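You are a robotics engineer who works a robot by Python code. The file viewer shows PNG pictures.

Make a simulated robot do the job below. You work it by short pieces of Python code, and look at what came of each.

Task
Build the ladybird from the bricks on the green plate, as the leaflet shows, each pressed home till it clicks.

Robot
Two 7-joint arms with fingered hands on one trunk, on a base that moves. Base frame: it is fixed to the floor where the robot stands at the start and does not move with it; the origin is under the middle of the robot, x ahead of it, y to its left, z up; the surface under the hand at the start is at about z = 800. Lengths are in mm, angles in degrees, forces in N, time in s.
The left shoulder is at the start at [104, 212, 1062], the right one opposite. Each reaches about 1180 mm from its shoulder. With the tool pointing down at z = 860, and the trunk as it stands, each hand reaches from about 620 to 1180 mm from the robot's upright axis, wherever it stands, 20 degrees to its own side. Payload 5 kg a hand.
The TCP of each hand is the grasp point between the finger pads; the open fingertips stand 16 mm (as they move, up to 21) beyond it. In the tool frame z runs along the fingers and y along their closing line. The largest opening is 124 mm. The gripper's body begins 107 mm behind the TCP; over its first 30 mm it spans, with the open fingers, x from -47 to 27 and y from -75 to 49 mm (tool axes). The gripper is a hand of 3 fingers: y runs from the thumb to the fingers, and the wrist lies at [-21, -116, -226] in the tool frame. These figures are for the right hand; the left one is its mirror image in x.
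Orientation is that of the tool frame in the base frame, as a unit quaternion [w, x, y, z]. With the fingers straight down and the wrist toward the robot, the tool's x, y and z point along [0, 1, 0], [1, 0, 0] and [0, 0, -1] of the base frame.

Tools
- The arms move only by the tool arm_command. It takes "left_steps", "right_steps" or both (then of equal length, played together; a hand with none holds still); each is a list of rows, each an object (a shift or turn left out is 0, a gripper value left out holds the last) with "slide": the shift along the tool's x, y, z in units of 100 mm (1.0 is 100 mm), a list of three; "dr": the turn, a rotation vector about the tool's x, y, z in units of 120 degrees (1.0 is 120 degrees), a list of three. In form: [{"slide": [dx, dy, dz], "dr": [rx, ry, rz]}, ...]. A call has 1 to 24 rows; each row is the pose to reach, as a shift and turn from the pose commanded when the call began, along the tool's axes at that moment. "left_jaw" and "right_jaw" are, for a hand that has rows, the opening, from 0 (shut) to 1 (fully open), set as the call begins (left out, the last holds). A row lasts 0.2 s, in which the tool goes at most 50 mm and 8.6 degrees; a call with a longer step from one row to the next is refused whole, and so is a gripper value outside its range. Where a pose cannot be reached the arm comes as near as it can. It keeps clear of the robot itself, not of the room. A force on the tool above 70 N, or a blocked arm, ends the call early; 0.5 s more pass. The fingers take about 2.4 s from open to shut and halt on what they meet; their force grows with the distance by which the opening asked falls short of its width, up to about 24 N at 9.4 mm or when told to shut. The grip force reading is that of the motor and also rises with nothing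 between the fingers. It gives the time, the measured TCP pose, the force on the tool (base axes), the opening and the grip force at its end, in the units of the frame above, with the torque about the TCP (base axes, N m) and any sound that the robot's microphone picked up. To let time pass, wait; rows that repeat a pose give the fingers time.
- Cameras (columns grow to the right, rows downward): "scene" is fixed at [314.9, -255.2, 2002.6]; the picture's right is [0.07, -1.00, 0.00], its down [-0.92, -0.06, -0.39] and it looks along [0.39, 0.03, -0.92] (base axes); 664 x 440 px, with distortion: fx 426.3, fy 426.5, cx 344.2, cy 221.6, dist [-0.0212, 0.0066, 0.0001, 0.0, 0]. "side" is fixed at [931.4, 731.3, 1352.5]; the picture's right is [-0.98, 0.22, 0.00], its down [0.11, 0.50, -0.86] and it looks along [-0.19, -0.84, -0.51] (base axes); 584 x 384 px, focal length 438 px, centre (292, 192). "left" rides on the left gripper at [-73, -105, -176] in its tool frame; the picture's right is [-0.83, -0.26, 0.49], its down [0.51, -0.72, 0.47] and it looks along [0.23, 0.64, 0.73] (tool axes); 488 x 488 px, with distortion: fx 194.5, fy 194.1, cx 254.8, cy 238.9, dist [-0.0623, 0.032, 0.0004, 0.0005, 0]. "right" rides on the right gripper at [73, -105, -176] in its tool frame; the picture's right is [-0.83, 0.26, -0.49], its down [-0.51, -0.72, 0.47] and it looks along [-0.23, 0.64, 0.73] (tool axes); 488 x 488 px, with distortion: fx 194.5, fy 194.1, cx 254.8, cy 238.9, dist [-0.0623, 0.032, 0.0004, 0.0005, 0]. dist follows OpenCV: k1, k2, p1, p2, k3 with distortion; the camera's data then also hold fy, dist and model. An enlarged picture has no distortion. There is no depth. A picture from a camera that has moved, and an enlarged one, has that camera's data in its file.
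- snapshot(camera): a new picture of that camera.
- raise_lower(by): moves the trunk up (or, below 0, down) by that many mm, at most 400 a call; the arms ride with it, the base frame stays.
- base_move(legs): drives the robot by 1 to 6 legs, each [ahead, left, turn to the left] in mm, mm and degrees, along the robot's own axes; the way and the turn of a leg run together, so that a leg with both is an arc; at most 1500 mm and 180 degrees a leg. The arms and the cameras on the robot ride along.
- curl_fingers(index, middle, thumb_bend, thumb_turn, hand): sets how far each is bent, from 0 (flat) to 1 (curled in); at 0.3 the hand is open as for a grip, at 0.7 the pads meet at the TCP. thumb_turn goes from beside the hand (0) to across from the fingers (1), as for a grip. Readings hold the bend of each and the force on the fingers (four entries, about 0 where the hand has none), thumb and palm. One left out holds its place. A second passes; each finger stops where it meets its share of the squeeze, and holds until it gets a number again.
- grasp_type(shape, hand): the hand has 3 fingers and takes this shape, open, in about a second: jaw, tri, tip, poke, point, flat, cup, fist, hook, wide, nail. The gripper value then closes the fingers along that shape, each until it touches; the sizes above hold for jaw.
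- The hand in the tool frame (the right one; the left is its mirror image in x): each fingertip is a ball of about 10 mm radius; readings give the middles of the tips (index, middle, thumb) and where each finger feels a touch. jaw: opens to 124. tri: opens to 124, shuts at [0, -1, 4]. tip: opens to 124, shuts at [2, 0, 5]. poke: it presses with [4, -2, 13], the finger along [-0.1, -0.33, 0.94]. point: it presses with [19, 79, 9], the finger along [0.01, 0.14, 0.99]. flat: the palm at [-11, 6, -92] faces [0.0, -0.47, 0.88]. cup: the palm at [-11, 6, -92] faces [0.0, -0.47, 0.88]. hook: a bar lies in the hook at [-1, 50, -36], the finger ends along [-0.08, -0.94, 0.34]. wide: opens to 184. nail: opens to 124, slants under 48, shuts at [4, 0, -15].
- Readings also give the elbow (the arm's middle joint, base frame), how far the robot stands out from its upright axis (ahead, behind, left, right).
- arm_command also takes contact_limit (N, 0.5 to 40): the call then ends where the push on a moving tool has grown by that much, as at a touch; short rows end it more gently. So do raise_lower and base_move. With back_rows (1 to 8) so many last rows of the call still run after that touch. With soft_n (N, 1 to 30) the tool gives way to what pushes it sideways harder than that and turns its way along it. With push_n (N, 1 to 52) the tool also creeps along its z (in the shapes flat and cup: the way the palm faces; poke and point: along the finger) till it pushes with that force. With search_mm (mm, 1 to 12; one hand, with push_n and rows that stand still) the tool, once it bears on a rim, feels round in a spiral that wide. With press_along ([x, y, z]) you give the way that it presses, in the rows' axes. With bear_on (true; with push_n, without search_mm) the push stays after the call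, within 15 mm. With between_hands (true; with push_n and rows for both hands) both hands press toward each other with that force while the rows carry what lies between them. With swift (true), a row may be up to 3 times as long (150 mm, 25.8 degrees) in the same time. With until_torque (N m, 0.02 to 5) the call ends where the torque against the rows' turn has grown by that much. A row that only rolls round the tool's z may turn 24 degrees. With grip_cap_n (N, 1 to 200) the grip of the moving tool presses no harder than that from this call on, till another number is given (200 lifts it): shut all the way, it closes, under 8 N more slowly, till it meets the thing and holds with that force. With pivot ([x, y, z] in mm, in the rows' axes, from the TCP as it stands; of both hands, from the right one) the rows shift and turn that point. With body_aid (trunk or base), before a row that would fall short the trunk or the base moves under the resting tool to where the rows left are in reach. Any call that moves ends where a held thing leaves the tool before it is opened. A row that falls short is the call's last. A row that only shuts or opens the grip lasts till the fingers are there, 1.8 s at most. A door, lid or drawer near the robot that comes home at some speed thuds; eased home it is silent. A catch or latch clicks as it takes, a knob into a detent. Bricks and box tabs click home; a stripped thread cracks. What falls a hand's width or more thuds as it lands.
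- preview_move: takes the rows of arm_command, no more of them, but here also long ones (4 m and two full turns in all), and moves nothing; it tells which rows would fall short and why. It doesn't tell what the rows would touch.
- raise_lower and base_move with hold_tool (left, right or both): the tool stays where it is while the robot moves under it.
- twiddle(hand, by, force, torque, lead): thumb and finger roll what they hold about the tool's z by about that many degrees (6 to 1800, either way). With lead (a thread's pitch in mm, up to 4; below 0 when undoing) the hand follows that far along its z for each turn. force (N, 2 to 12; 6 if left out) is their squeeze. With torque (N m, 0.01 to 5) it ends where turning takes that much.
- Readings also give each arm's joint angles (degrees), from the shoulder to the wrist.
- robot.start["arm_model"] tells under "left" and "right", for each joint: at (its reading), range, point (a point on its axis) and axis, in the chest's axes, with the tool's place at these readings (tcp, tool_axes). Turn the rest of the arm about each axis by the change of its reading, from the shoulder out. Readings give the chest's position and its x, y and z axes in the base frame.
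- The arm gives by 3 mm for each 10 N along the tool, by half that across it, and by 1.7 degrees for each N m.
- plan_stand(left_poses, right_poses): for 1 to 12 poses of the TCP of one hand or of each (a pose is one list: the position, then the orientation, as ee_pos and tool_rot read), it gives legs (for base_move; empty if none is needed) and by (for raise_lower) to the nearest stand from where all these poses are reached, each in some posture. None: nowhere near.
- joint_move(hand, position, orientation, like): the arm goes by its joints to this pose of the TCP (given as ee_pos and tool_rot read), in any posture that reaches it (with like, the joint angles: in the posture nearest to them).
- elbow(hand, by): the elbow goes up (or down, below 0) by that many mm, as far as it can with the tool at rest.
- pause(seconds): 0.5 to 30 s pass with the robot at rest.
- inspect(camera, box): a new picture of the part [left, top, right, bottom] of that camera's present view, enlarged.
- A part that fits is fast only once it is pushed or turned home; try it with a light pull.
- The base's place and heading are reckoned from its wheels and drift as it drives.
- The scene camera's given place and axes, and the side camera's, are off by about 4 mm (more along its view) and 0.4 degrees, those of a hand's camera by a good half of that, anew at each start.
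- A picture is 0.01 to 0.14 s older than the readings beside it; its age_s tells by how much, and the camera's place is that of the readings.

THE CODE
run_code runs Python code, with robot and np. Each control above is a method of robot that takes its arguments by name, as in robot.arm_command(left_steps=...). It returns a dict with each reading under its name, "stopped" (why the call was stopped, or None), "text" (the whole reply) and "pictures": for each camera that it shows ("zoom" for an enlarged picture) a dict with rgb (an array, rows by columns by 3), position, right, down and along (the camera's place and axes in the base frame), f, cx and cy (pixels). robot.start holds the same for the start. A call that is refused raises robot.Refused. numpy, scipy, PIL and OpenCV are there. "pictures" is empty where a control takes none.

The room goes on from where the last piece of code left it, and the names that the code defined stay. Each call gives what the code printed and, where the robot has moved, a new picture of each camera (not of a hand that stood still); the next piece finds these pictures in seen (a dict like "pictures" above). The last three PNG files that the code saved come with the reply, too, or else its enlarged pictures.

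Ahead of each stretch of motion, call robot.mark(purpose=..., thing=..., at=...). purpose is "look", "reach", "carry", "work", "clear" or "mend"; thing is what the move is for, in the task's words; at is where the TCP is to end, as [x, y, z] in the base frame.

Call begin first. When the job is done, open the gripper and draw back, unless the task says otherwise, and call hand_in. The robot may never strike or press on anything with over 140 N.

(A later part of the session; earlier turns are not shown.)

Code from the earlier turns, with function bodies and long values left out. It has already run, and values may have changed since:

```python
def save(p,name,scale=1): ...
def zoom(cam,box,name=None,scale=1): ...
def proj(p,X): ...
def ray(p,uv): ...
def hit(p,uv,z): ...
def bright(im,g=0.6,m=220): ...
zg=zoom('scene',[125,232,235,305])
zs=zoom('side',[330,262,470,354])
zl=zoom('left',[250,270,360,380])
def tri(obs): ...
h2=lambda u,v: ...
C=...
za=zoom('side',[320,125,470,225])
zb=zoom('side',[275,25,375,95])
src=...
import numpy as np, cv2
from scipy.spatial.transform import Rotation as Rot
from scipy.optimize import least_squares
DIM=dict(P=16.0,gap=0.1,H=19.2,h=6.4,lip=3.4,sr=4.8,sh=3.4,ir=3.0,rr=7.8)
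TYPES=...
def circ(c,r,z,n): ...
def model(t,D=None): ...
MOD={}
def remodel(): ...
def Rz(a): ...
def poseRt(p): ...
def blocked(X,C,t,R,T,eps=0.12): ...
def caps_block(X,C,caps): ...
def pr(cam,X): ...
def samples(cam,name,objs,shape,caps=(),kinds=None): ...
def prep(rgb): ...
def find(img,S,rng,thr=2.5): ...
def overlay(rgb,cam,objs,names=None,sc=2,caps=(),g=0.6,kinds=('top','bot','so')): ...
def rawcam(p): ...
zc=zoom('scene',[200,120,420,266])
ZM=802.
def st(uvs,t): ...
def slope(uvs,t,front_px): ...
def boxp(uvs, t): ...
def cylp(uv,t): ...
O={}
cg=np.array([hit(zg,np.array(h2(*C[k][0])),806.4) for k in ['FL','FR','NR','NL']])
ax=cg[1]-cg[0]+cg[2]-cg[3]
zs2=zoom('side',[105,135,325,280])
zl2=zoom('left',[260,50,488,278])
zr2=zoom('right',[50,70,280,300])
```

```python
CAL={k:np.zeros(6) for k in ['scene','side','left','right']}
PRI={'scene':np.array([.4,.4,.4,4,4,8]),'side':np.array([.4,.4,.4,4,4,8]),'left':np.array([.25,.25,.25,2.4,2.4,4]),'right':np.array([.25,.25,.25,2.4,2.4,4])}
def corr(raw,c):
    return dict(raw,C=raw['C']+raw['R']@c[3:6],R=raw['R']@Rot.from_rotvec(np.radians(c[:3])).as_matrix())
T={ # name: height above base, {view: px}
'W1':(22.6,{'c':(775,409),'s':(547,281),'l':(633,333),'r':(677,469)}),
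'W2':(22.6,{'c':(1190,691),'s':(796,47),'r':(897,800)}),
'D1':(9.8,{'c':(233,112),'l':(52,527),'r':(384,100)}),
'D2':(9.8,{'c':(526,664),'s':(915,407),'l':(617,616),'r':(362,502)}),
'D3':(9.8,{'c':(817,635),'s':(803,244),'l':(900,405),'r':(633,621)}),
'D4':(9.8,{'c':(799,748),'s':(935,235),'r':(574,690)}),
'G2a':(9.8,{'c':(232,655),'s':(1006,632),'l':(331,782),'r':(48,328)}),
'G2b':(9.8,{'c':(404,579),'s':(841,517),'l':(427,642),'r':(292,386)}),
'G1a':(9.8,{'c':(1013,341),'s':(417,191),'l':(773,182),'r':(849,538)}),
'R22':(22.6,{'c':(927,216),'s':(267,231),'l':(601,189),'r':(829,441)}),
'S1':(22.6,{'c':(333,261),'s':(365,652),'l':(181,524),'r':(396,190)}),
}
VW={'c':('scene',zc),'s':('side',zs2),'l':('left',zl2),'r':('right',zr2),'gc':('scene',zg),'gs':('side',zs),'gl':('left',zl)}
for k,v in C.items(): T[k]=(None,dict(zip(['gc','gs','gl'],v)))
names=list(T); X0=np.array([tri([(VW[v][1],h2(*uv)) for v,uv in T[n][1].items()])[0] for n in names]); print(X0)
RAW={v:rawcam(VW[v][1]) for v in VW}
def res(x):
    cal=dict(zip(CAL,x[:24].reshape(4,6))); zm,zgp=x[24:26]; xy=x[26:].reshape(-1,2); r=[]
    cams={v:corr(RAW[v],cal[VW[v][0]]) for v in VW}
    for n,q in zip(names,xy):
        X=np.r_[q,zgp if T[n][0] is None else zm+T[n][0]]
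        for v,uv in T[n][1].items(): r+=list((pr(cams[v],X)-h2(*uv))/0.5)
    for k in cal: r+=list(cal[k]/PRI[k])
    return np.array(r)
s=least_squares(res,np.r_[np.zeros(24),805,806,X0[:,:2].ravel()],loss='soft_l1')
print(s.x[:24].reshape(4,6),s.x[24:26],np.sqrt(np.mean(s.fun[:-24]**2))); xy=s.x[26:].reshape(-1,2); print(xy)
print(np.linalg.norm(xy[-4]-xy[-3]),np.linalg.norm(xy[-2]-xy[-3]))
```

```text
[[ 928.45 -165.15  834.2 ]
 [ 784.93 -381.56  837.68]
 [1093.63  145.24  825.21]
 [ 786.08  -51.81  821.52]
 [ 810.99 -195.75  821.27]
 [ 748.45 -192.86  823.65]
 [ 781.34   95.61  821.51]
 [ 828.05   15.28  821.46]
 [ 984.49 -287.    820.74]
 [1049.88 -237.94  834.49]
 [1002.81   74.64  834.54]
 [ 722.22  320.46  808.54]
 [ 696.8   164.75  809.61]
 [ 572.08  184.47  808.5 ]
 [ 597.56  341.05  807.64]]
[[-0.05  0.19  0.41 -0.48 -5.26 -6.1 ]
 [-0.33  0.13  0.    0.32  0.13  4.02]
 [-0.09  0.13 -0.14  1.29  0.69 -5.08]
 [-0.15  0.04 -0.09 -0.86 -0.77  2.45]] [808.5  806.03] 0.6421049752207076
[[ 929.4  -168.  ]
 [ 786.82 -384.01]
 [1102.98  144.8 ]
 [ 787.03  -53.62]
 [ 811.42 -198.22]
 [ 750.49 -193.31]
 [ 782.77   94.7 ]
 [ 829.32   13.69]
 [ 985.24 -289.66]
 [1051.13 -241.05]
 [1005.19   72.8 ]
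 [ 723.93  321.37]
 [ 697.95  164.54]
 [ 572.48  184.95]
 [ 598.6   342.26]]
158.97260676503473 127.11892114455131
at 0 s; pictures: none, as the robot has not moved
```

```python
old={n:O[n][1].copy() for n in O}
for k,c in zip(CAL,s.x[:24].reshape(4,6)): CAL[k]=c.copy()
ZM=s.x[24]; ZG=s.x[25]-6.4
def hitc(cam,uv,z):
    d=cam['R']@np.array([(uv[0]-cam['cx'])/cam['f'],(uv[1]-cam['cy'])/cam['f'],1]); return cam['C']+d*(z-cam['C'][2])/d[2]
c0=rawcam(zc); c1=corr(c0,CAL['scene'])
for n in O:
    if n=='green': continue
    p=O[n][1]; hh=MOD[O[n][0]]['H']+3.4
    X=hitc(c1,pr(c0,np.array([p[0],p[1],p[2]+hh])),ZM+hh); O[n][1]=np.array([X[0],X[1],ZM,p[3]-0.4])
ax=xy[-3]-xy[-4]+xy[-2]-xy[-1]
O['green'][1]=np.array([*xy[-4:].mean(0),ZG,np.degrees(np.arctan2(ax[1],ax[0]))])
SZ={'scene':(664,440),'side':(584,384),'left':(488,488),'right':(488,488)}
def view(cam,box):
    z=zoom(cam,[int(b) for b in box]); return dict(cam=cam,raw=rawcam(z),rgb=z['rgb'],img=prep(z['rgb']),caps=[])
def vcam(v): return corr(v['raw'],CAL[v['cam']])
V=[]
for b in [(225,128,335,201),(305,135,415,208),(225,180,335,253),(305,185,415,258),(125,232,235,305)]: V.append(view('scene',b))
for b in [(120,145,218,209),(200,135,298,199),(120,200,218,264),(135,215,233,279),(215,205,313,269),(340,268,455,354)]: V.append(view('side',b))
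for b in [(258,275,360,375),(310,175,392,257),(262,125,344,207),(325,100,407,182),(380,85,462,167),(406,130,488,212),(406,50,488,132)]: V.append(view('left',b))
for b in [(50,115,132,197),(110,85,192,167),(150,130,232,212),(165,170,247,252),(200,180,282,262)]: V.append(view('right',b))
def quatR(q): return Rot.from_quat([q[1],q[2],q[3],q[0]]).as_matrix()
def handcaps(r,hand,grow=3):
    R=quatR(r[hand+'_tool_rot']); p=np.array(r[hand+'_ee_pos']); tips=np.array(r[hand+'_fingertips']); m=1 if hand=='right' else -1
    out=[]
    base=[np.array([8*m,48,-72]),np.array([-16*m,48,-72]),np.array([5*m,-45,-105])]
    for i,(t,b) in enumerate(zip(tips,base)):
        mid=(t+b)/2+np.array([0,(14 if i<2 else -12),0])
        for s_ in np.linspace(0,1,9):
            q=(1-s_)**2*t+2*s_*(1-s_)*(2*mid-(t+b)/2)+s_**2*b
            out.append((p+R@q,10+grow+(3 if i<2 else 10)*s_))
    for s_ in np.linspace(0,1,8): out.append((p+R@(np.array([-5*m,35,-85])*(1-s_)+np.array([-21*m,-116,-226])*s_),32+grow))
    return out
caps0=handcaps(robot.start,'left')+handcaps(robot.start,'right')
for v in V: v['caps']=caps0
def measure(V,O,rng,names=None,kinds=None):
    M=[]
    for vi,v in enumerate(V):
        cam=vcam(v)
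        for n in (names or O):
            u=pr(cam,O[n][1][:3]); 
            if not(-300<u[0]<v['rgb'].shape[1]+300 and -300<u[1]<v['rgb'].shape[0]+300): continue
            S=samples(cam,n,O,v['rgb'].shape,v['caps'],kinds)
            if len(S['uv'])<8: continue
            m=find(v['img'],S,rng); m['v']=v; m['name']=n; m['t']=O[n][0]
            if len(m['uv'])>5: M.append(m)
    return M
def gn(f,x,steps,it=4,c=1.0,nprior=0):
    for _ in range(it):
        r=f(x); J=np.stack([(f(x+np.eye(len(x))[i]*steps)-r)/steps for i in range(len(x))],1)
        for _ in range(5):
            if _==0: dx=np.zeros(len(x))
            rr=r+J@dx; w=1/(1+(rr/c)**2)
            if nprior: w[-nprior:]=1
            A=J.T@(J*w[:,None]); dx=-np.linalg.solve(A+1e-9*np.eye(len(x)),J.T@(w*r))
        x=x+dx
    return x,f(x),A
import time
def BA0(rng,dimkeys=(),c=1.0):
    M=measure(V,O,rng); nm=list(O)
    def unpack(x):
        cal=dict(zip(CAL,x[:24].reshape(4,6))); P={}
        for i,n in enumerate(nm): q=x[26+3*i:29+3*i]; P[n]=np.array([q[0],q[1],x[25] if n=='green' else x[24],q[2]])
        D=dict(DIM); D.update(zip(dimkeys,x[26+3*len(nm):])); return cal,P,D
    cache={}
    def f(x):
        cal,P,D=unpack(x); key=tuple(D.values())
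        if key not in cache: cache[key]={t:model(t,D)['pts'] for t in TYPES}
        md=cache[key]; cams={id(v):corr(v['raw'],cal[v['cam']]) for v in V}; r=[]
        for m in M:
            L=np.where(m['idx'][:,None]>=0,md[m['t']][m['idx']],m['L']*[D['rr']/DIM['rr'],D['rr']/DIM['rr'],1])
            R,T_=poseRt(P[m['name']]); r.append(((pr(cams[id(m['v'])],L@R.T+T_)-m['uv'])*m['n']).sum(1)*m['w'])
        pri=[cal[k]/PRI[k]*2 for k in cal]+[[P[n][3]*10 for n in nm if TYPES[O[n][0]][0]=='cyl']]
        return np.concatenate(r+pri)
    x=np.r_[np.concatenate(list(CAL.values())),O['S1'][1][2],O['green'][1][2],np.concatenate([O[n][1][[0,1,3]] for n in nm]),[DIM[k] for k in dimkeys]]
    x,r,A=gn(f,x,1e-3,it=1,c=c,nprior=30)
    cal,P,D=unpack(x); CAL.update(cal); DIM.update(D); remodel()
    for n in nm: O[n][1]=P[n]
    print(rng,len(r),'med',np.median(np.abs(r)),'z',x[24:26],{k:round(v,2) for k,v in DIM.items()})
DIM['P']=15.9; remodel()
t0=time.time()
BA0(5,c=2);BA0(4,c=1.5);BA0(3,('P','H','h','lip','sr','sh','ir','rr','gap'));BA0(2.5,('P','H','h','lip','sr','sh','ir','rr','gap'),c=.7)
print(time.time()-t0,CAL)
for i,nm_ in zip([0,8,12],'abc'): save(overlay(V[i]['rgb'],vcam(V[i]),O,caps=V[i]['caps']),nm_+'.png')
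```

```text
5 30879 med 0.783864214076988 z [808.16 800.23] {'P': 15.9, 'gap': 0.1, 'H': 19.2, 'h': 6.4, 'lip': 3.4, 'sr': 4.8, 'sh': 3.4, 'ir': 3.0, 'rr': 7.8}
4 30716 med 0.5991528013116207 z [808.49 800.74] {'P': 15.9, 'gap': 0.1, 'H': 19.2, 'h': 6.4, 'lip': 3.4, 'sr': 4.8, 'sh': 3.4, 'ir': 3.0, 'rr': 7.8}
3 30490 med 0.20867584647001194 z [808.3  800.45] {'P': np.float64(15.97), 'gap': np.float64(0.28), 'H': np.float64(18.75), 'h': np.float64(5.95), 'lip': np.float64(6.48), 'sr': np.float64(4.51), 'sh': np.float64(4.12), 'ir': np.float64(2.92), 'rr': np.float64(7.7)}
2.5 30707 med 0.17824445056973948 z [808.31 800.45] {'P': np.float64(15.97), 'gap': np.float64(0.29), 'H': np.float64(18.72), 'h': np.float64(5.95), 'lip': np.float64(6.7), 'sr': np.float64(4.53), 'sh': np.float64(4.17), 'ir': np.float64(2.9), 'rr': np.float64(7.71)}
25.712398290634155 {'scene': array([ 0.24,  0.02,  0.47,  3.3 ,  1.77, -4.65]), 'side': array([-0.33,  0.14, -0.06, -0.67,  0.25,  3.65]), 'left': array([-0.21,  0.33, -0.22, -0.4 , -0.13, -3.85]), 'right': array([-0.05,  0.  , -0.12, -1.58, -1.09,  3.43])}
at 0 s; pictures: a.png, b.png, c.png
```

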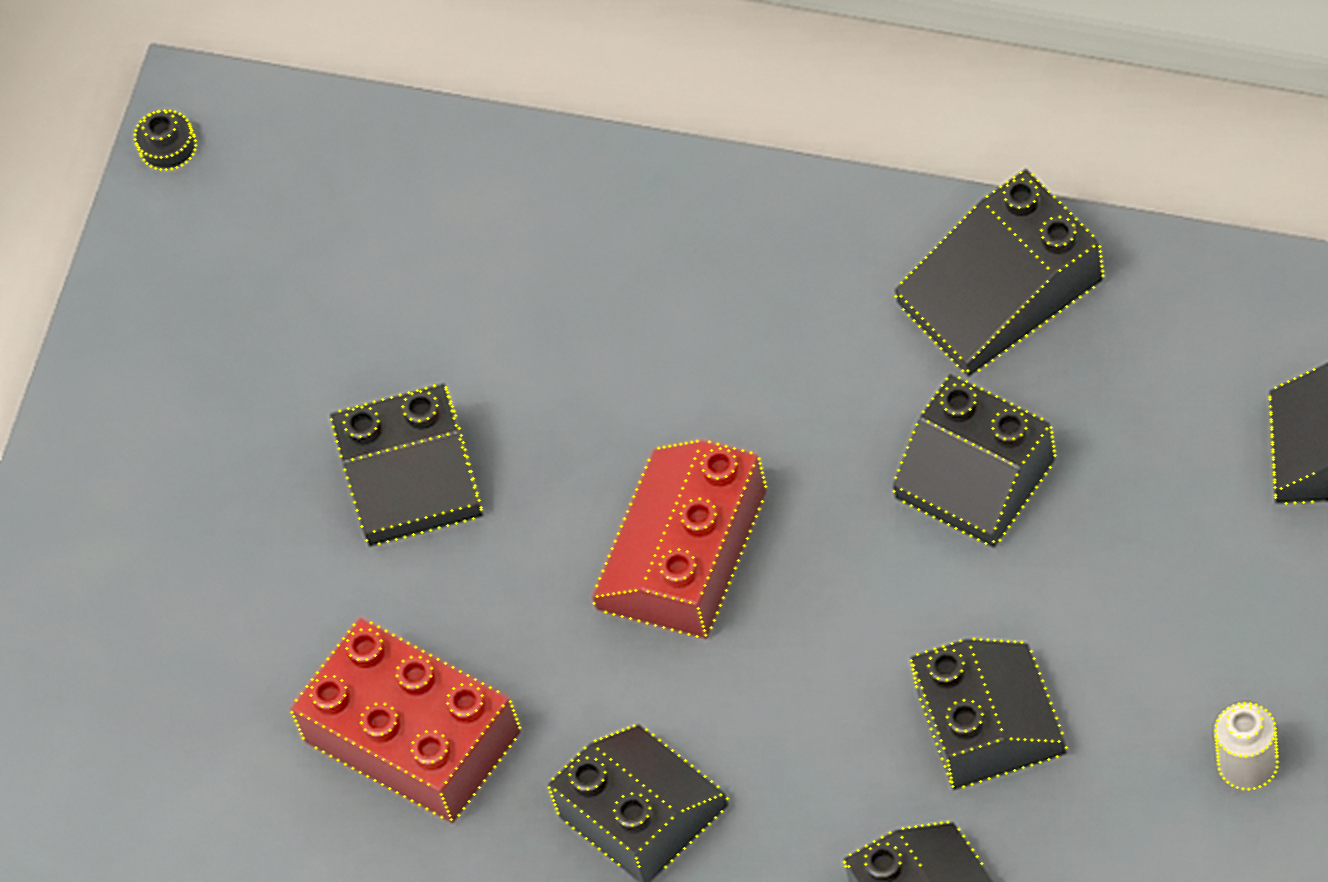

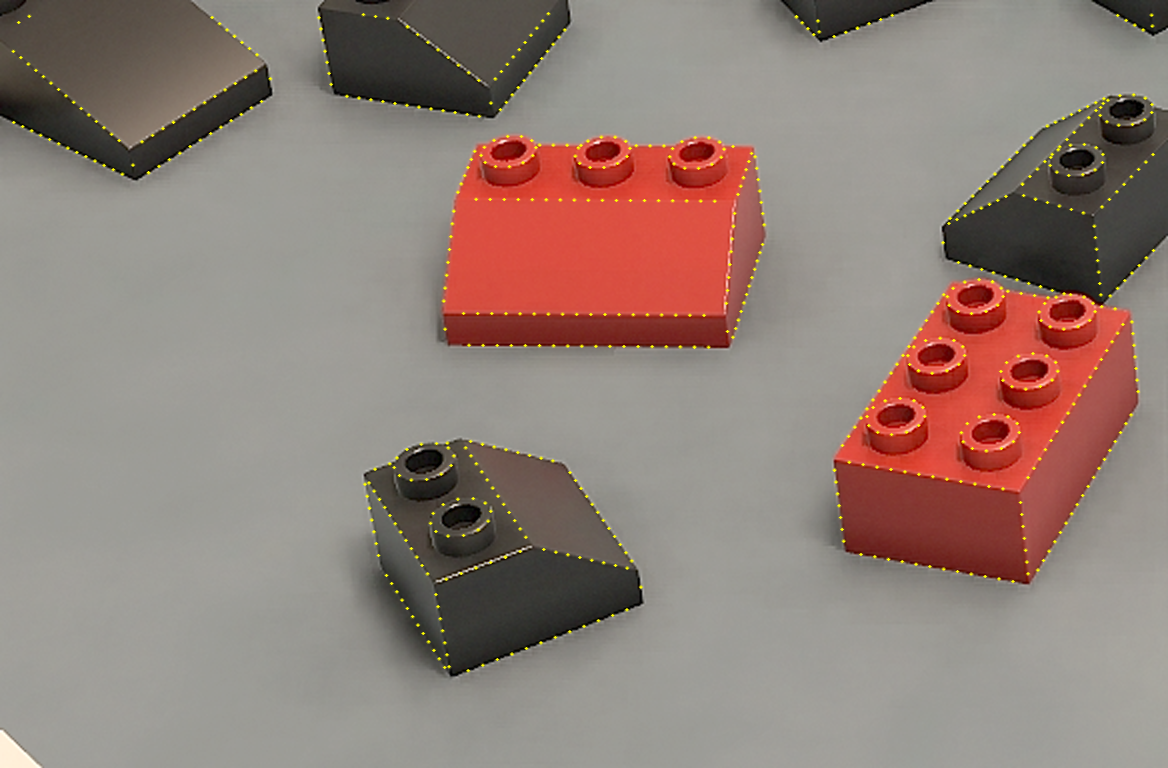

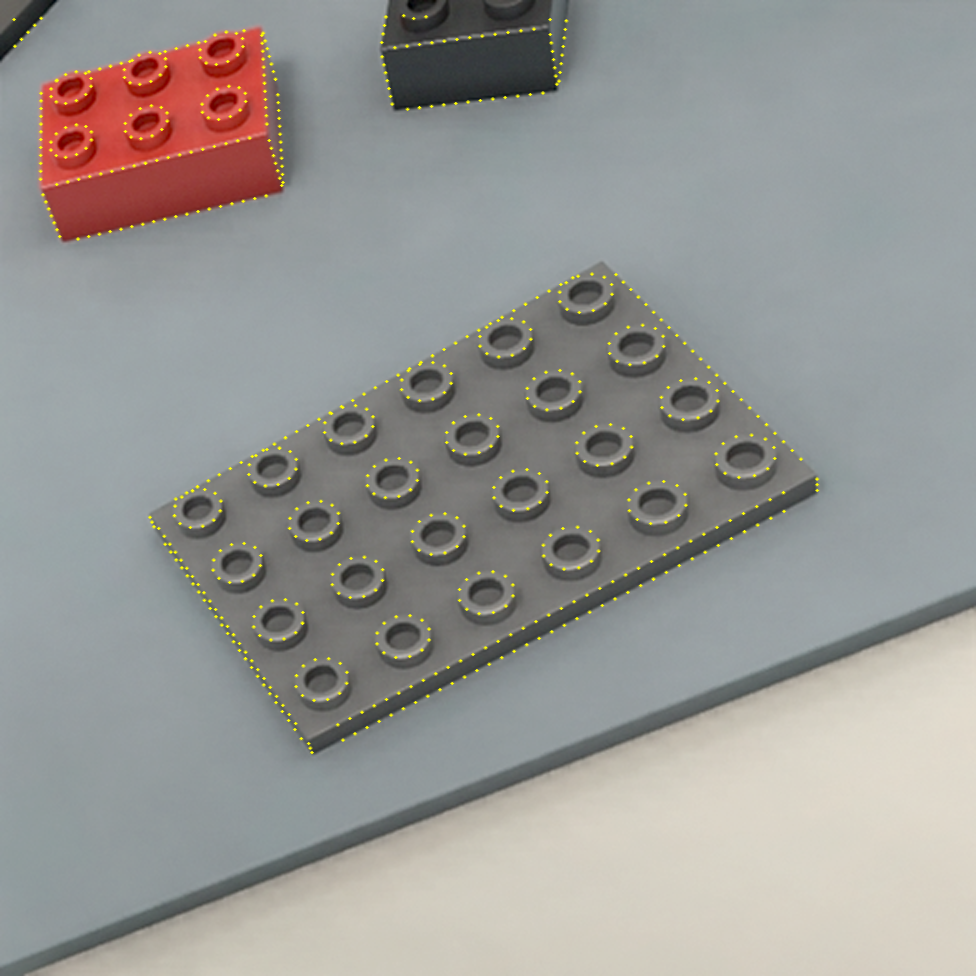

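```python
for k,v in O.items(): print(k,v[0],v[1])
AM=robot.start['arm_model']
def fk(hand,q,chest):
    a=AM[hand]; R=np.eye(3); t=np.zeros(3); pts=[];axs=[]
    for p,w,d in zip(a['point'],a['axis'],np.radians(np.array(q)-a['at'])):
        p=np.array(p);w=np.array(w)/np.linalg.norm(w)
        pts.append(R@p+t); axs.append(R@w)
        Ri=Rot.from_rotvec(w*d).as_matrix(); t=R@(p-Ri@p)+t; R=R@Ri
    Rc,pc=chest
    return Rc@(R@np.array(a['tcp'])+t)+pc, Rc@R@np.array(a['tool_axes']).T, np.array(pts)@Rc.T+pc, np.array(axs)@Rc.T
def chest_of(r): return np.array(r['chest axes']).T,np.array(r['chest position'])
CH=chest_of(robot.start)
for h in['left','right']: print(fk(h,robot.start[h+'_joint angles'],CH)[:3])
def Rdown(yaw): # tool y at heading yaw
    return Rz(yaw)@np.array([[0,1,0],[1,0,0],[0,0,-1.]])
def ik(hand,p,R,q0,chest=None,it=60):
    chest=chest or CH; q=np.array(q0,float); rg=np.array(AM[hand]['range']); lo,hi=rg[:,0]+1,rg[:,1]-1; mid=(lo+hi)/2; hw=(hi-lo)/2
    for i in range(it):
        P,Rr,pts,axs=fk(hand,q,chest); e=np.r_[p-P,300*Rot.from_matrix(R@Rr.T).as_rotvec()]
        if np.linalg.norm(e)<0.3 and i>8: break
        J=np.vstack([np.cross(axs,P-pts).T,300*axs.T]); 
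        s_=(q-mid)/hw; g=-s_**7*0.15
        Wt=np.where((np.abs(s_)>0.999)&(np.sign(J.T@e)==np.sign(s_)),1e-3,1.)
        Jw=J*Wt; Ji=Jw.T@np.linalg.inv(Jw@Jw.T+25*np.eye(6))
        dq=Wt*(Ji@e)+(np.eye(7)-(Wt[:,None]*Ji)@J)@g
        dq*=min(1,0.25/np.abs(dq).max()); q=np.clip(q+np.degrees(dq),lo,hi)
    P,Rr,pts,_=fk(hand,q,chest); e=np.r_[p-P,300*Rot.from_matrix(R@Rr.T).as_rotvec()]
    return q,np.linalg.norm(e),pts
def yawrange(hand,p,chest=None):
    q0,e,_=ik(hand,np.array(p,float),Rdown(0),robot.start[hand+'_joint angles'],chest); out=[]
    for sg in(-1,1):
        q=q0; last=None
        for y in range(0,230,10):
            q,e,_=ik(hand,np.array(p,float),Rdown(sg*y),q,chest,30)
            if e>1.5: 
                if last is not None: break
            else: last=sg*y
        out.append(last)
    return out
for nm_,p in [('plate near',(600,260,825)),('plate',(648,253,850)),('plate far',(700,245,825)),('S1',(996,67,825)),('S2',(1007,-83,825)),('S3',(1023,-177,825)),('S6',(880,-85,825)),('Rb',(832,-292,825)),('G1',(960,-324,825)),('D1',(1098,150,820)),('W2',(786,-380,825))]:
    print(nm_,yawrange('left',p),yawrange('right',p))
```

```text
S1 s22 [1001.38   63.08  808.31  -69.18]
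S2 s22 [1011.56  -87.99  808.31 -116.23]
S3 s22 [1025.94 -183.01  808.31 -173.04]
S4 s22 [938.13 -99.44 808.31  23.42]
S5 s22 [906.76 -11.05 808.31  52.99]
S6 s22 [883.22 -89.52 808.31  35.58]
K s23 [1070.78  -89.14  808.31 -135.68]
R22 s22 [1044.71 -231.75  808.31  172.3 ]
Ra s32 [985.1  -11.56 808.31 166.8 ]
Rb s32 [ 833.38 -295.67  808.31  128.1 ]
G1 gray [ 961.79 -329.47  808.31  -62.31]
G2 gray [806.59  54.48 808.31  -1.18]
RB rb [ 924.87   52.41  808.31 -117.07]
P1 rp [ 943.49 -216.97  808.31 -156.61]
P2 rp [ 854.58 -146.66  808.31  -48.95]
D1 d [1104.45  146.22  808.31   -0.  ]
D2 d [788.02 -53.09 808.31  -0.  ]
D3 d [ 812.27 -197.87  808.31    0.  ]
D4 d [ 751.55 -193.29  808.31    0.  ]
W1 w [ 930.01 -167.7   808.31   -0.  ]
W2 w [ 787.42 -384.41  808.31    0.  ]
green green [648.77 253.36 800.45 -99.39]
(array([ 663.4 ,  229.51, 1025.96]), array([[-0.,  1.,  0.],
       [ 1.,  0., -0.],
       [-0.,  0., -1.]]), array([[ 103.99,  128.  , 1061.06],
       [ 103.99,  211.8 , 1061.06],
       [ 193.39,  316.07, 1019.41],
       [ 426.87,  547.19,  944.98],
       [ 487.72,  461.78, 1046.32],
       [ 547.48,  250.75, 1251.4 ],
       [ 580.55,  250.77, 1207.54]]))
(array([ 613.75, -303.64, 1023.01]), array([[-0.,  1., -0.],
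       [ 1.,  0., -0.],
       [-0., -0., -1.]]), array([[ 103.99, -127.9 , 1061.06],
       [ 103.99, -211.6 , 1061.06],
       [ 161.63, -339.25, 1029.78],
       [ 324.05, -629.83,  978.17],
       [ 399.59, -545.46, 1070.12],
       [ 498.02, -325.02, 1248.59],
       [ 531.18, -325.  , 1204.7 ]]))
plate near [-220, 100] [-220, 80]
plate [-220, 100] [-220, 70]
plate far [-220, 110] [-220, 70]
S1 [-90, 90] [-70, 30]
S2 [-80, 60] [-90, 30]
S3 [-60, 30] [-90, 20]
S6 [-150, 120] [-220, 40]
Rb [-120, 60] [-220, 30]
G1 [-60, 0] [-130, 10]
D1 [-40, 50] [None, None]
W2 [-120, 30] [-220, 20]
at 0 s; pictures: none, as the robot has not moved
```

```python
vs=view('scene',(0,0,664,440)); vd=view('side',(0,0,584,384)); vl=view('left',(0,0,488,488)); vr=view('right',(0,0,488,488))
save(bright(vs['rgb']),'a.png',2); save(bright(vd['rgb']),'b.png',2); save(bright(vl['rgb']),'c.png',2)
c1=corr(rawcam(zc),CAL['scene'])
print('wall foot',[hitc(c1,h2(*u),800) for u in [(250,2),(800,95),(1320,180)]])
print('mat',[hitc(c1,h2(*u),808) for u in [(227,71),(1286,248),(14,668)]])
c2=corr(rawcam(zg),CAL['scene']); print('table edge',[hitc(c2,h2(*u),800) for u in [(0,687),(1000,868)]])
```

```text
wall foot [array([1191.05,  153.51,  800.  ]), array([1146.04, -164.86,  800.  ]), array([1106.85, -455.56,  800.  ])]
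mat [array([1137.84,  156.32,  808.  ]), array([1057.09, -435.48,  808.  ]), array([773.05, 206.03, 808.  ])]
table edge [array([581.64, 399.21, 800.  ]), array([552.49, 149.44, 800.  ])]
at 0 s; pictures: a.png, b.png, c.png
```

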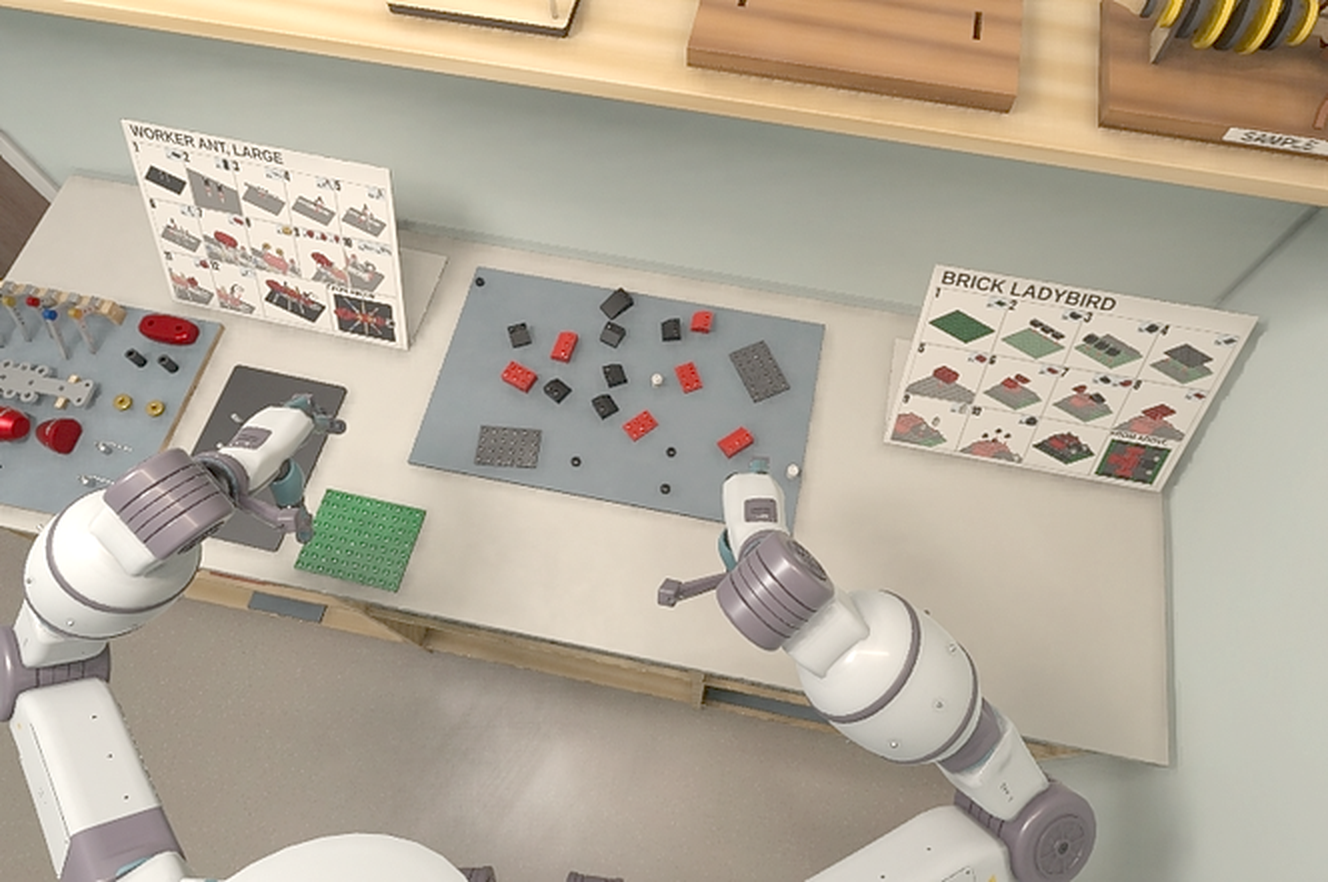

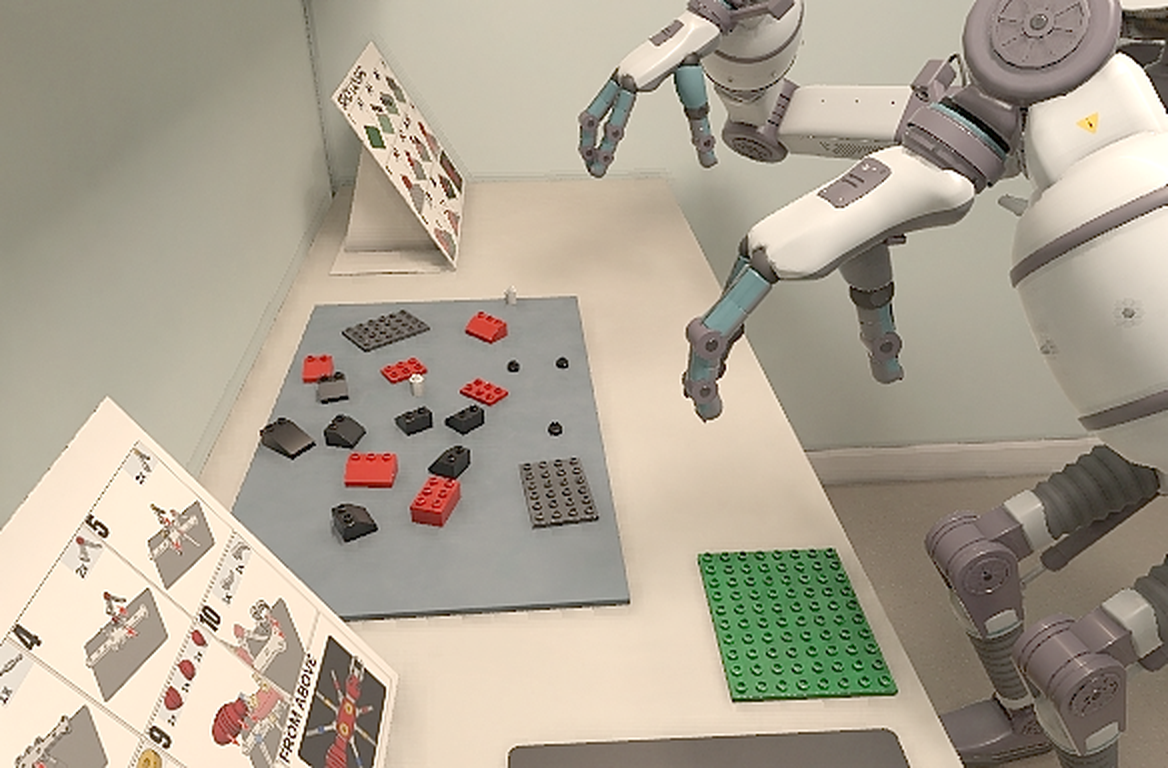

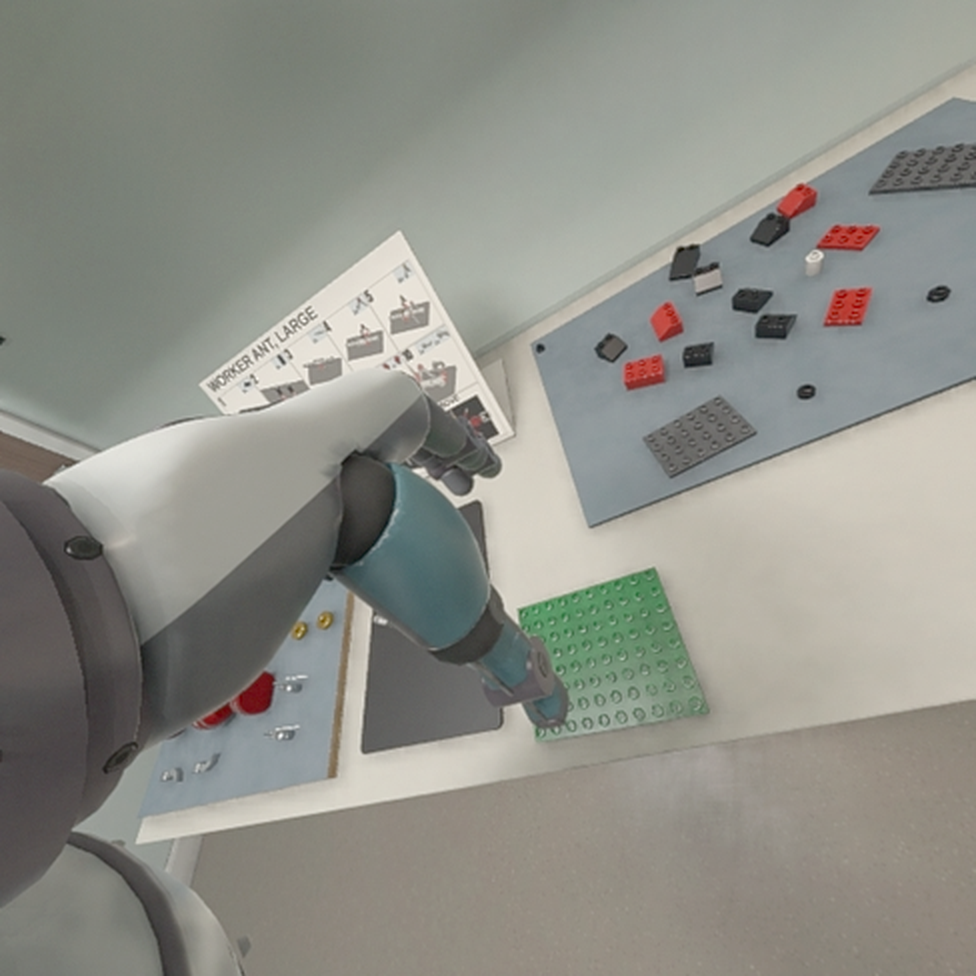

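```python
def Rq(R): q=Rot.from_matrix(R).as_quat(); return [float(q[3]),float(q[0]),float(q[1]),float(q[2])]
def relrow(p0,R0,p,R):
    return {'slide':[float(a) for a in R0.T@(np.array(p,float)-p0)/100],'dr':[float(a) for a in np.degrees(Rot.from_matrix(R0.T@R).as_rotvec())/120]}
ST=robot.start
def cur(hand,r=None):
    r=r or ST; return np.array(r[hand+'_ee_pos'],float),quatR(r[hand+'_tool_rot'])
def prev(hand,poses):
    p0,R0=cur(hand); r=robot.preview_move(**{hand+'_steps':[relrow(p0,R0,p,R) for p,R in poses]}); return r['text']
for hand in['left','right']:
    print(hand,'neg',prev(hand,[((642,214,900),Rdown(y)) for y in [0,-30,-60,-90,-120,-150,-170,-190]]+[((642,214,840),Rdown(-190))]))
    print(hand,'pos',prev(hand,[((642,214,900),Rdown(y)) for y in [0,30,60,80,100,120,140,170]]+[((642,214,840),Rdown(170))]))
for hand in['left','right']:
    q=ST[hand+'_joint angles']
    for y in range(0,-200,-10):
        q,e,pts=ik(hand,np.array([642,214,840.]),Rdown(y),q)
        if y%30==0 or y==-190: print(hand,y,q.round(),round(e,1),pts[3].round(),pts[5].round())
```

```text
left neg left hand would fall short: row 8, 9 (row 8: joint 1, 7 at its end (1 is at the shoulder); short by 2.0 mm and 57.0 degrees; another posture of the arm reaches the last pose; with body_aid the robot looks for a place from which the rows are in reach)
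left fingertips at the last pose, as now bent (base frame): [[574.0, 236.0, 836.0], [569.0, 211.0, 835.0], [713.0, 202.0, 838.0]]
left pos left hand would fall short: row 6, 7, 8, 9 (row 6: joint 1, 7 at its end (1 is at the shoulder); short by 2.0 mm and 7.0 degrees; another posture of the arm reaches the last pose; with body_aid the robot looks for a place from which the rows are in reach)
left fingertips at the last pose, as now bent (base frame): [[574.0, 236.0, 836.0], [569.0, 211.0, 835.0], [713.0, 202.0, 838.0]]
right neg right hand would fall short: row 2, 3, 4, 5, 6, 7, 8, 9 (row 2: the arm would meet the other arm; short by 0.0 mm and 28.0 degrees; the last pose is in reach with the trunk moved by -100.0 mm; with body_aid the robot looks for a place from which the rows are in reach)
right fingertips at the last pose, as now bent (base frame): [[571.0, 217.0, 836.0], [575.0, 242.0, 835.0], [714.0, 201.0, 838.0]]
right pos right hand would fall short: row 5, 6, 7, 8, 9 (row 5: joint 7 at its end (1 is at the shoulder); short by 0.0 mm and 21.0 degrees; the last pose is in reach with the trunk moved by -100.0 mm; with body_aid the robot looks for a place from which the rows are in reach)
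right fingertips at the last pose, as now bent (base frame): [[571.0, 217.0, 836.0], [575.0, 242.0, 835.0], [714.0, 201.0, 838.0]]
left 0 [ 83.  54. -38. 135.  48. -98.  57.] 0.0 [337. 588. 876.] [ 526.  235. 1065.]
left -30 [ 87.  63. -42. 130.  66. -76.  28.] 0.0 [301. 628. 928.] [ 552.  290. 1066.]
left -60 [ 90.  63. -44. 122.  88. -71. -10.] 0.0 [307. 628. 936.] [ 603.  325. 1066.]
left -90 [ 94.  59. -47. 113. 104. -81. -42.] 0.0 [344. 607. 933.] [ 663.  330. 1066.]
left -120 [103.  54. -57. 104. 115. -94. -69.] 0.0 [391. 581. 954.] [ 718.  304. 1065.]
left -150 [ 118.   50.  -77.   99.  122. -103.  -95.] 0.0 [ 434.  557. 1015.] [ 753.  253. 1065.]
left -180 [ 133.   45.  -98.   99.  124. -108. -123.] 0.0 [ 466.  525. 1095.] [ 758.  193. 1065.]
left -190 [ 137.   43. -103.  100.  123. -109. -132.] 0.0 [ 473.  513. 1118.] [ 752.  173. 1065.]
right 0 [ 120.    8.  -83.  110. -132.  103.  -85.] 0.3 [ 580. -243. 1007.] [ 526.  192. 1066.]
right -30 [ 143.   -0. -103.  103. -105.   98.  -48.] 0.0 [ 567. -173. 1181.] [ 531.  253. 1066.]
right -60 [ 148.   -8. -109.   92.  -86.  102.  -26.] 0.0 [ 548. -113. 1215.] [ 566.  303. 1066.]
right -90 [ 148.  -12. -112.   81.  -68.  105.   -6.] 0.0 [ 541.  -81. 1211.] [ 621.  330. 1066.]
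right -120 [ 145.  -12. -113.   72.  -54.  107.   16.] 0.0 [ 546.  -78. 1190.] [ 681.  325. 1066.]
right -150 [ 141.   -9. -110.   68.  -44.  104.   41.] 0.0 [ 561. -107. 1163.] [ 732.  290. 1066.]
right -180 [ 137.   -2. -104.   71.  -41.   94.   68.] 0.0 [ 576. -163. 1134.] [ 758.  235. 1066.]
right -190 [ 136.    1. -102.   73.  -42.   89.   77.] 0.0 [ 579. -185. 1125.] [ 760.  215. 1066.]
at 0 s; pictures: scene, side
```

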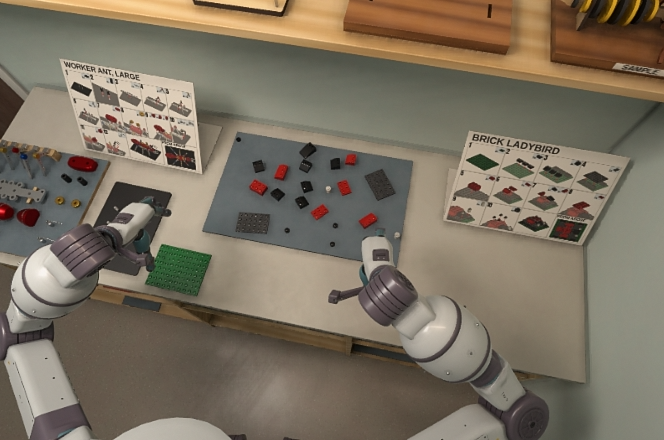

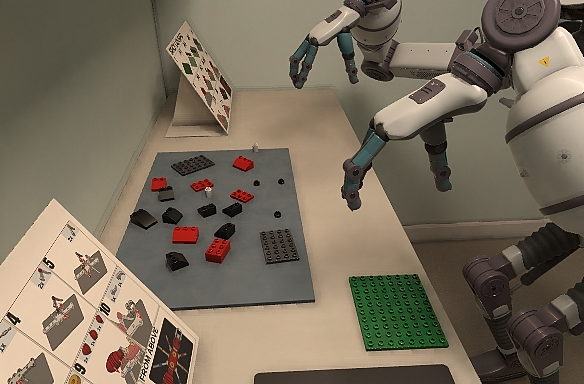

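```python
def PL(x,y,z=0):
    R,T_=poseRt(O['green'][1]); return R@np.array([x,y,6.4+z])+T_
need={ # pick yaw, place (x,y,z), place yaw
'S1':(21,(-48,-48,10),-9.4),'S2':(-26,(0,-48,10),-9.4),'S3':(-83,(48,-48,10),-9.4),'S4':(-67,(-48,48,10),-9.4),
'G1':(27.7,(32,0,25),-9.4),'G2':(-91,(-32,0,25),-9.4),'RB':(-27,(-8,0,38),-9.4),'Ra':(-13,(-8,-24,38),80.6),'Rb':(-52,(-8,24,38),-99.4),
'R22':(-7.7,(-44,0,38),-9.4),'K':(44.3,(29,0,38),-189.4),'P1':(23.4,(-8,20,50),-99.4),'P2':(-49,(-8,-20,50),-99.4),
'W1':(-30,(56,24,38),35.6),'W2':(-30,(56,-24,38),-54.4),'D1':(0,(-24,24,58),-54.4),'D4':(0,(8,-24,58),-54.4)}
def track(hand,q,pa,ya,pb,yb,chest,n=6):
    for s_ in np.linspace(0,1,n+1)[1:]:
        q,e,pts=ik(hand,pa+(pb-pa)*s_,Rdown(ya+(yb-ya)*s_),q,chest,14)
    q,e,pts=ik(hand,pb,Rdown(yb),q,chest,30)
    rg=np.array(AM[hand]['range']); return q,e,min((q-rg[:,0]).min(),(rg[:,1]-q).min()),pts
def evalstand(dx,dy,h,hand):
    ch=(Rz(h)@CH[0],Rz(h)@CH[1]+[dx,dy,0]); out={}
    p0=Rz(h)@np.array([750,150 if hand=='left' else -150,900.])+[dx,dy,0]
    q0,_,_=ik(hand,p0,Rdown(h),ST[hand+'_joint angles'],ch)
    for n,(y0,pl,y1) in need.items():
        pa=O[n][1][:3]+[0,0,15]; q,e,m,_=track(hand,q0,p0,h,pa,y0,ch,4)
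        q,e2,m2,_=track(hand,q,pa,y0,PL(*pl),y1,ch,8)
        out[n]=('%d'%m if e<1 else 'X')+'/'+('%d'%m2 if e2<1 else 'X')
    return out
t0=time.time()
for st_ in [(80,0,0),(120,-40,0),(120,-40,-8),(150,-80,0),(100,-100,0)]:
    print(st_,'L',' '.join(k+':'+v for k,v in evalstand(*st_,'left').items()))
    print(st_,'R',' '.join(k+':'+v for k,v in evalstand(*st_,'right').items()))
print(time.time()-t0)
```

```text
(80, 0, 0) L S1:25/X S2:39/X S3:20/X S4:42/10 G1:3/X G2:37/3 RB:41/1 Ra:38/4 Rb:28/28 R22:19/3 K:20/8 P1:20/27 P2:43/22 W1:37/3 W2:17/5 D1:42/16 D4:21/8
(80, 0, 0) R S1:35/12 S2:31/17 S3:13/21 S4:14/17 G1:X/21 G2:11/17 RB:25/20 Ra:35/14 Rb:15/6 R22:41/16 K:X/25 P1:16/6 P2:16/6 W1:26/22 W2:22/14 D1:22/9 D4:13/11
(120, -40, 0) L S1:23/X S2:41/X S3:30/X S4:44/6 G1:12/X G2:37/X RB:37/X Ra:36/1 Rb:34/24 R22:27/X K:17/7 P1:18/24 P2:37/19 W1:39/X W2:22/1 D1:40/13 D4:20/5
(120, -40, 0) R S1:42/6 S2:28/10 S3:12/15 S4:14/12 G1:3/17 G2:11/11 RB:23/14 Ra:32/22 Rb:13/2 R22:38/10 K:X/21 P1:24/2 P2:15/1 W1:23/21 W2:15/9 D1:22/4 D4:8/5
(120, -40, -8) L S1:22/X S2:40/X S3:40/X S4:44/4 G1:16/X G2:32/X RB:32/X Ra:35/X Rb:40/21 R22:34/X K:15/5 P1:17/21 P2:32/16 W1:37/X W2:30/X D1:40/11 D4:18/3
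(120, -40, -8) R S1:32/X S2:31/3 S3:13/8 S4:15/3 G1:2/10 G2:11/3 RB:25/6 Ra:34/17 Rb:16/X R22:40/2 K:X/11 P1:23/X P2:17/X W1:25/26 W2:19/2 D1:8/X D4:12/X
(150, -80, 0) L S1:23/X S2:40/X S3:37/X S4:43/5 G1:17/X G2:32/X RB:32/X Ra:36/X Rb:38/23 R22:33/X K:15/5 P1:18/22 P2:31/17 W1:37/X W2:27/X D1:40/13 D4:18/5
(150, -80, 0) R S1:40/1 S2:26/5 S3:12/9 S4:14/6 G1:11/11 G2:11/5 RB:22/8 Ra:30/26 Rb:12/X R22:37/4 K:X/17 P1:30/X P2:15/X W1:21/23 W2:9/4 D1:20/X D4:4/X
(100, -100, 0) L S1:26/3 S2:43/X S3:34/X S4:43/12 G1:19/X G2:35/6 RB:40/4 Ra:38/4 Rb:40/31 R22:32/7 K:18/3 P1:19/30 P2:37/25 W1:40/X W2:29/7 D1:43/20 D4:20/12
(100, -100, 0) R S1:35/1 S2:29/5 S3:12/10 S4:14/5 G1:9/12 G2:10/5 RB:24/8 Ra:33/19 Rb:14/X R22:39/4 K:X/14 P1:28/X P2:16/X W1:23/28 W2:16/4 D1:11/X D4:12/X
33.39985108375549
at 0 s; pictures: none, as the robot has not moved
```

```python
need['G1']=(-62.3,(-32,0,25),-99.4); need['G2']=(-91,(32,0,25),-9.4)
for st_ in [(0,0,0),(0,-100,0),(30,-60,0),(40,-100,0),(50,-140,0),(50,-100,5)]:
    print(st_,'L',' '.join(k+':'+v for k,v in evalstand(*st_,'left').items()))
print((0,0,0),'R',' '.join(k+':'+v for k,v in evalstand(0,0,0,'right').items()))
print((40,-100,0),'R',' '.join(k+':'+v for k,v in evalstand(40,-100,0,'right').items()))
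```

```text
(0, 0, 0) L S1:30/8 S2:31/5 S3:X/3 S4:34/21 G1:X/34 G2:34/10 RB:44/12 Ra:41/5 Rb:24/31 R22:1/14 K:X/6 P1:15/33 P2:39/31 W1:31/14 W2:15/16 D1:37/28 D4:23/19
(0, -100, 0) L S1:32/14 S2:40/10 S3:X/6 S4:42/26 G1:18/26 G2:31/13 RB:45/16 Ra:43/3 Rb:35/26 R22:21/19 K:19/3 P1:24/28 P2:45/27 W1:41/13 W2:27/20 D1:39/34 D4:23/25
(30, -60, 0) L S1:29/8 S2:40/4 S3:X/1 S4:43/19 G1:18/30 G2:33/8 RB:44/10 Ra:41/3 Rb:32/30 R22:20/13 K:20/5 P1:22/32 P2:44/30 W1:40/9 W2:23/14 D1:46/27 D4:22/18
(40, -100, 0) L S1:29/9 S2:45/5 S3:24/1 S4:42/20 G1:24/28 G2:33/8 RB:44/11 Ra:41/2 Rb:37/28 R22:26/14 K:23/4 P1:21/31 P2:44/29 W1:42/8 W2:28/15 D1:47/28 D4:22/19
(50, -140, 0) L S1:30/12 S2:45/7 S3:30/2 S4:42/22 G1:29/27 G2:32/9 RB:45/13 Ra:41/1 Rb:42/27 R22:32/16 K:22/2 P1:21/29 P2:44/28 W1:42/7 W2:33/16 D1:47/30 D4:22/21
(50, -100, 5) L S1:30/10 S2:38/6 S3:15/2 S4:41/21 G1:17/27 G2:32/9 RB:44/12 Ra:41/4 Rb:31/27 R22:20/15 K:20/4 P1:22/30 P2:44/28 W1:38/9 W2:22/16 D1:43/29 D4:23/20
(0, 0, 0) R S1:23/15 S2:37/20 S3:16/24 S4:16/18 G1:23/1 G2:10/26 RB:29/22 Ra:39/1 Rb:19/4 R22:36/18 K:X/22 P1:8/4 P2:19/4 W1:31/32 W2:31/14 D1:X/9 D4:25/12
(40, -100, 0) R S1:31/3 S2:33/8 S3:13/13 S4:15/6 G1:18/X G2:8/14 RB:26/10 Ra:34/9 Rb:16/X R22:41/6 K:X/11 P1:22/X P2:17/X W1:27/29 W2:24/5 D1:X/X D4:20/X
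at 0 s; pictures: none, as the robot has not moved
```

```python
def prev2(hand,poses,sh=(0,0,0)):
    p0,R0=cur(hand); rows=[]
    y0=np.degrees(np.arctan2(R0[1,1],R0[0,1]))
    for p,y in poses:
        r=relrow(p0,R0,np.array(p)-sh,R0); r['dr']=[0,0,-(y-y0)/120]; rows.append(r)
    return robot.preview_move(**{hand+'_steps':rows})['text'].split('\n')[0]
up=np.array([0,0,60.])
for sh in [(35,-100,0),(30,-70,0)]:
  print(sh)
  for n in ['K','Ra','S3','S2','G1','G2','W2','R22']:
    y0,pl,y1=need[n]; a=O[n][1][:3]+[0,0,15]; b=PL(*pl)
    print(n,prev2('left',[(a+up,y0),(a,y0),(a+up,y0),((a+b)/2+up,(y0+y1)/2),(b+up,y1),(b,y1)],np.array(sh)))
```

```text
(35, -100, 0)
K every row is in reach
Ra every row is in reach
S3 every row is in reach
S2 every row is in reach
G1 every row is in reach
G2 every row is in reach
W2 every row is in reach
R22 every row is in reach
(30, -70, 0)
K every row is in reach
Ra every row is in reach
S3 every row is in reach
S2 every row is in reach
G1 every row is in reach
G2 every row is in reach
W2 left hand would fall short: row 1, 2, 3 (row 1: the arm would meet the other arm; short by 9.0 mm and 0.0 degrees; another posture of the arm reaches the last pose; with body_aid the robot looks for a place from which the rows are in reach)
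R22 every row is in reach
at 0 s; pictures: scene, side
```

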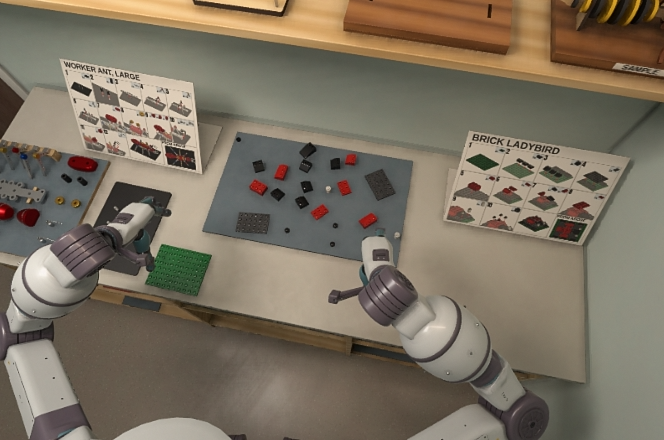

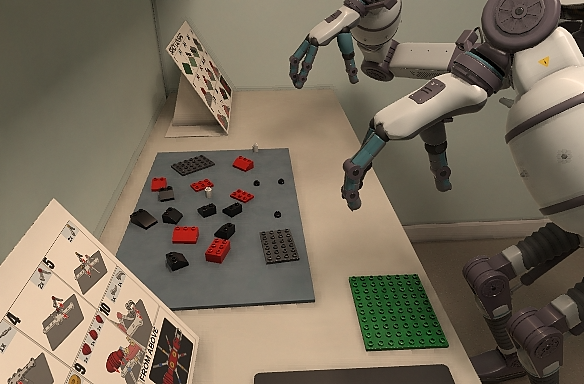

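```python
robot.mark(purpose='reach',thing='black slope brick',at=[698,129,1025])
ST=robot.base_move(legs=[[35,-100,0]]); print(ST['text'])
Vb=[view('left',b) for b in [(200,270,310,380),(260,170,360,270),(290,110,390,210),(360,110,470,220)]]
STb=ST
ST=robot.grasp_type(shape='tip',hand='left'); print(ST['text'])
```

```text
t: 1.9
left_ee_pos: [697.9, 127.2, 1025.6]
left_tool_rot: [0.0, 0.708, 0.706, 0.0]
left_contact_force: [0.4, 0.2, 0.7]
left_moment: [0.03, 0.03, 0.03]
left_grip_width: 123.8
left_grasp_force: 0.0
left_shape: jaw
left_bend: [0.3, 0.3, 0.3, 0.97]
left_finger forces: [0.1, 0.0, 0.0, 0.0, 0.1, 0.0]
left_fingertips: [[-8.9, 71.1, 4.6], [16.2, 71.0, 5.5], [0.2, -72.0, 1.3]]
left_joint angles: [102.3, 46.6, -29.9, 125.8, 60.8, -115.2, 51.0]
left_elbow: [462.6, 445.7, 944.1]
right_ee_pos: [649.1, -406.1, 1023.3]
right_tool_rot: [0.0, 0.708, 0.706, 0.0]
right_contact_force: [1.1, -0.6, -0.1]
right_moment: [0.03, 0.0, -0.01]
right_grip_width: 123.7
right_grasp_force: 0.1
right_shape: jaw
right_bend: [0.3, 0.3, 0.3, 0.97]
right_finger forces: [0.1, 0.0, 0.0, 0.0, 0.0, 0.0]
right_fingertips: [[8.6, 70.7, 3.7], [-16.0, 71.8, 5.2], [-0.1, -71.8, 1.6]]
right_joint angles: [98.9, 62.8, -26.6, 130.6, -108.8, 106.1, -130.2]
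right_elbow: [356.7, -731.8, 979.8]
trunk travel left (down, up): [-250.0, 313.0]
robot x, y, heading: [35.4, -100.0, -0.2]
stands out: [759.0, 300.0, 642.0, 726.0]
chest position: [123.6, -101.6, 1072.9]
chest axes: [[0.7945, -0.0008, -0.6073], [0.0014, 1.0, 0.0004], [0.6073, -0.0012, 0.7945]]
t: 2.8
left_ee_pos: [697.8, 127.5, 1025.7]
left_tool_rot: [0.0, 0.708, 0.706, 0.0]
left_contact_force: [-0.8, 0.4, 0.6]
left_moment: [-0.01, -0.01, 0.01]
left_grip_width: 116.1
left_grasp_force: 0.1
left_shape: tip
left_bend: [0.31, 0.91, 0.3, 0.97]
left_finger forces: [0.0, 0.0, 0.0, 0.0, 0.1, 0.1]
left_fingertips: [[0.8, 71.4, 2.7], [13.8, -4.0, -53.4], [0.2, -72.0, 1.3]]
left_joint angles: [102.4, 46.6, -29.9, 125.9, 60.8, -115.2, 51.0]
left_elbow: [462.6, 445.7, 944.1]
right_ee_pos: [649.1, -405.8, 1023.5]
right_tool_rot: [0.0, 0.708, 0.706, 0.0]
right_contact_force: [-0.3, 0.3, 0.5]
right_moment: [0.0, 0.0, 0.0]
right_grip_width: 123.7
right_grasp_force: 0.0
right_shape: jaw
right_bend: [0.3, 0.3, 0.3, 0.97]
right_finger forces: [0.0, 0.0, 0.0, 0.1, 0.0, 0.0]
right_fingertips: [[8.6, 70.7, 3.7], [-16.0, 71.8, 5.2], [-0.1, -71.8, 1.6]]
right_joint angles: [98.9, 62.8, -26.6, 130.6, -108.8, 106.1, -130.2]
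right_elbow: [356.7, -731.8, 979.8]
trunk travel left (down, up): [-250.0, 313.0]
robot x, y, heading: [35.5, -100.1, -0.2]
stands out: [746.0, 300.0, 642.0, 725.0]
chest position: [123.5, -101.4, 1072.9]
chest axes: [[0.7946, -0.001, -0.6072], [0.0012, 1.0, 0.0], [0.6072, -0.0008, 0.7946]]
at 3 s; pictures: scene, right, left, side, 086_zoom.png, 087_zoom.png, 088_zoom.png
```

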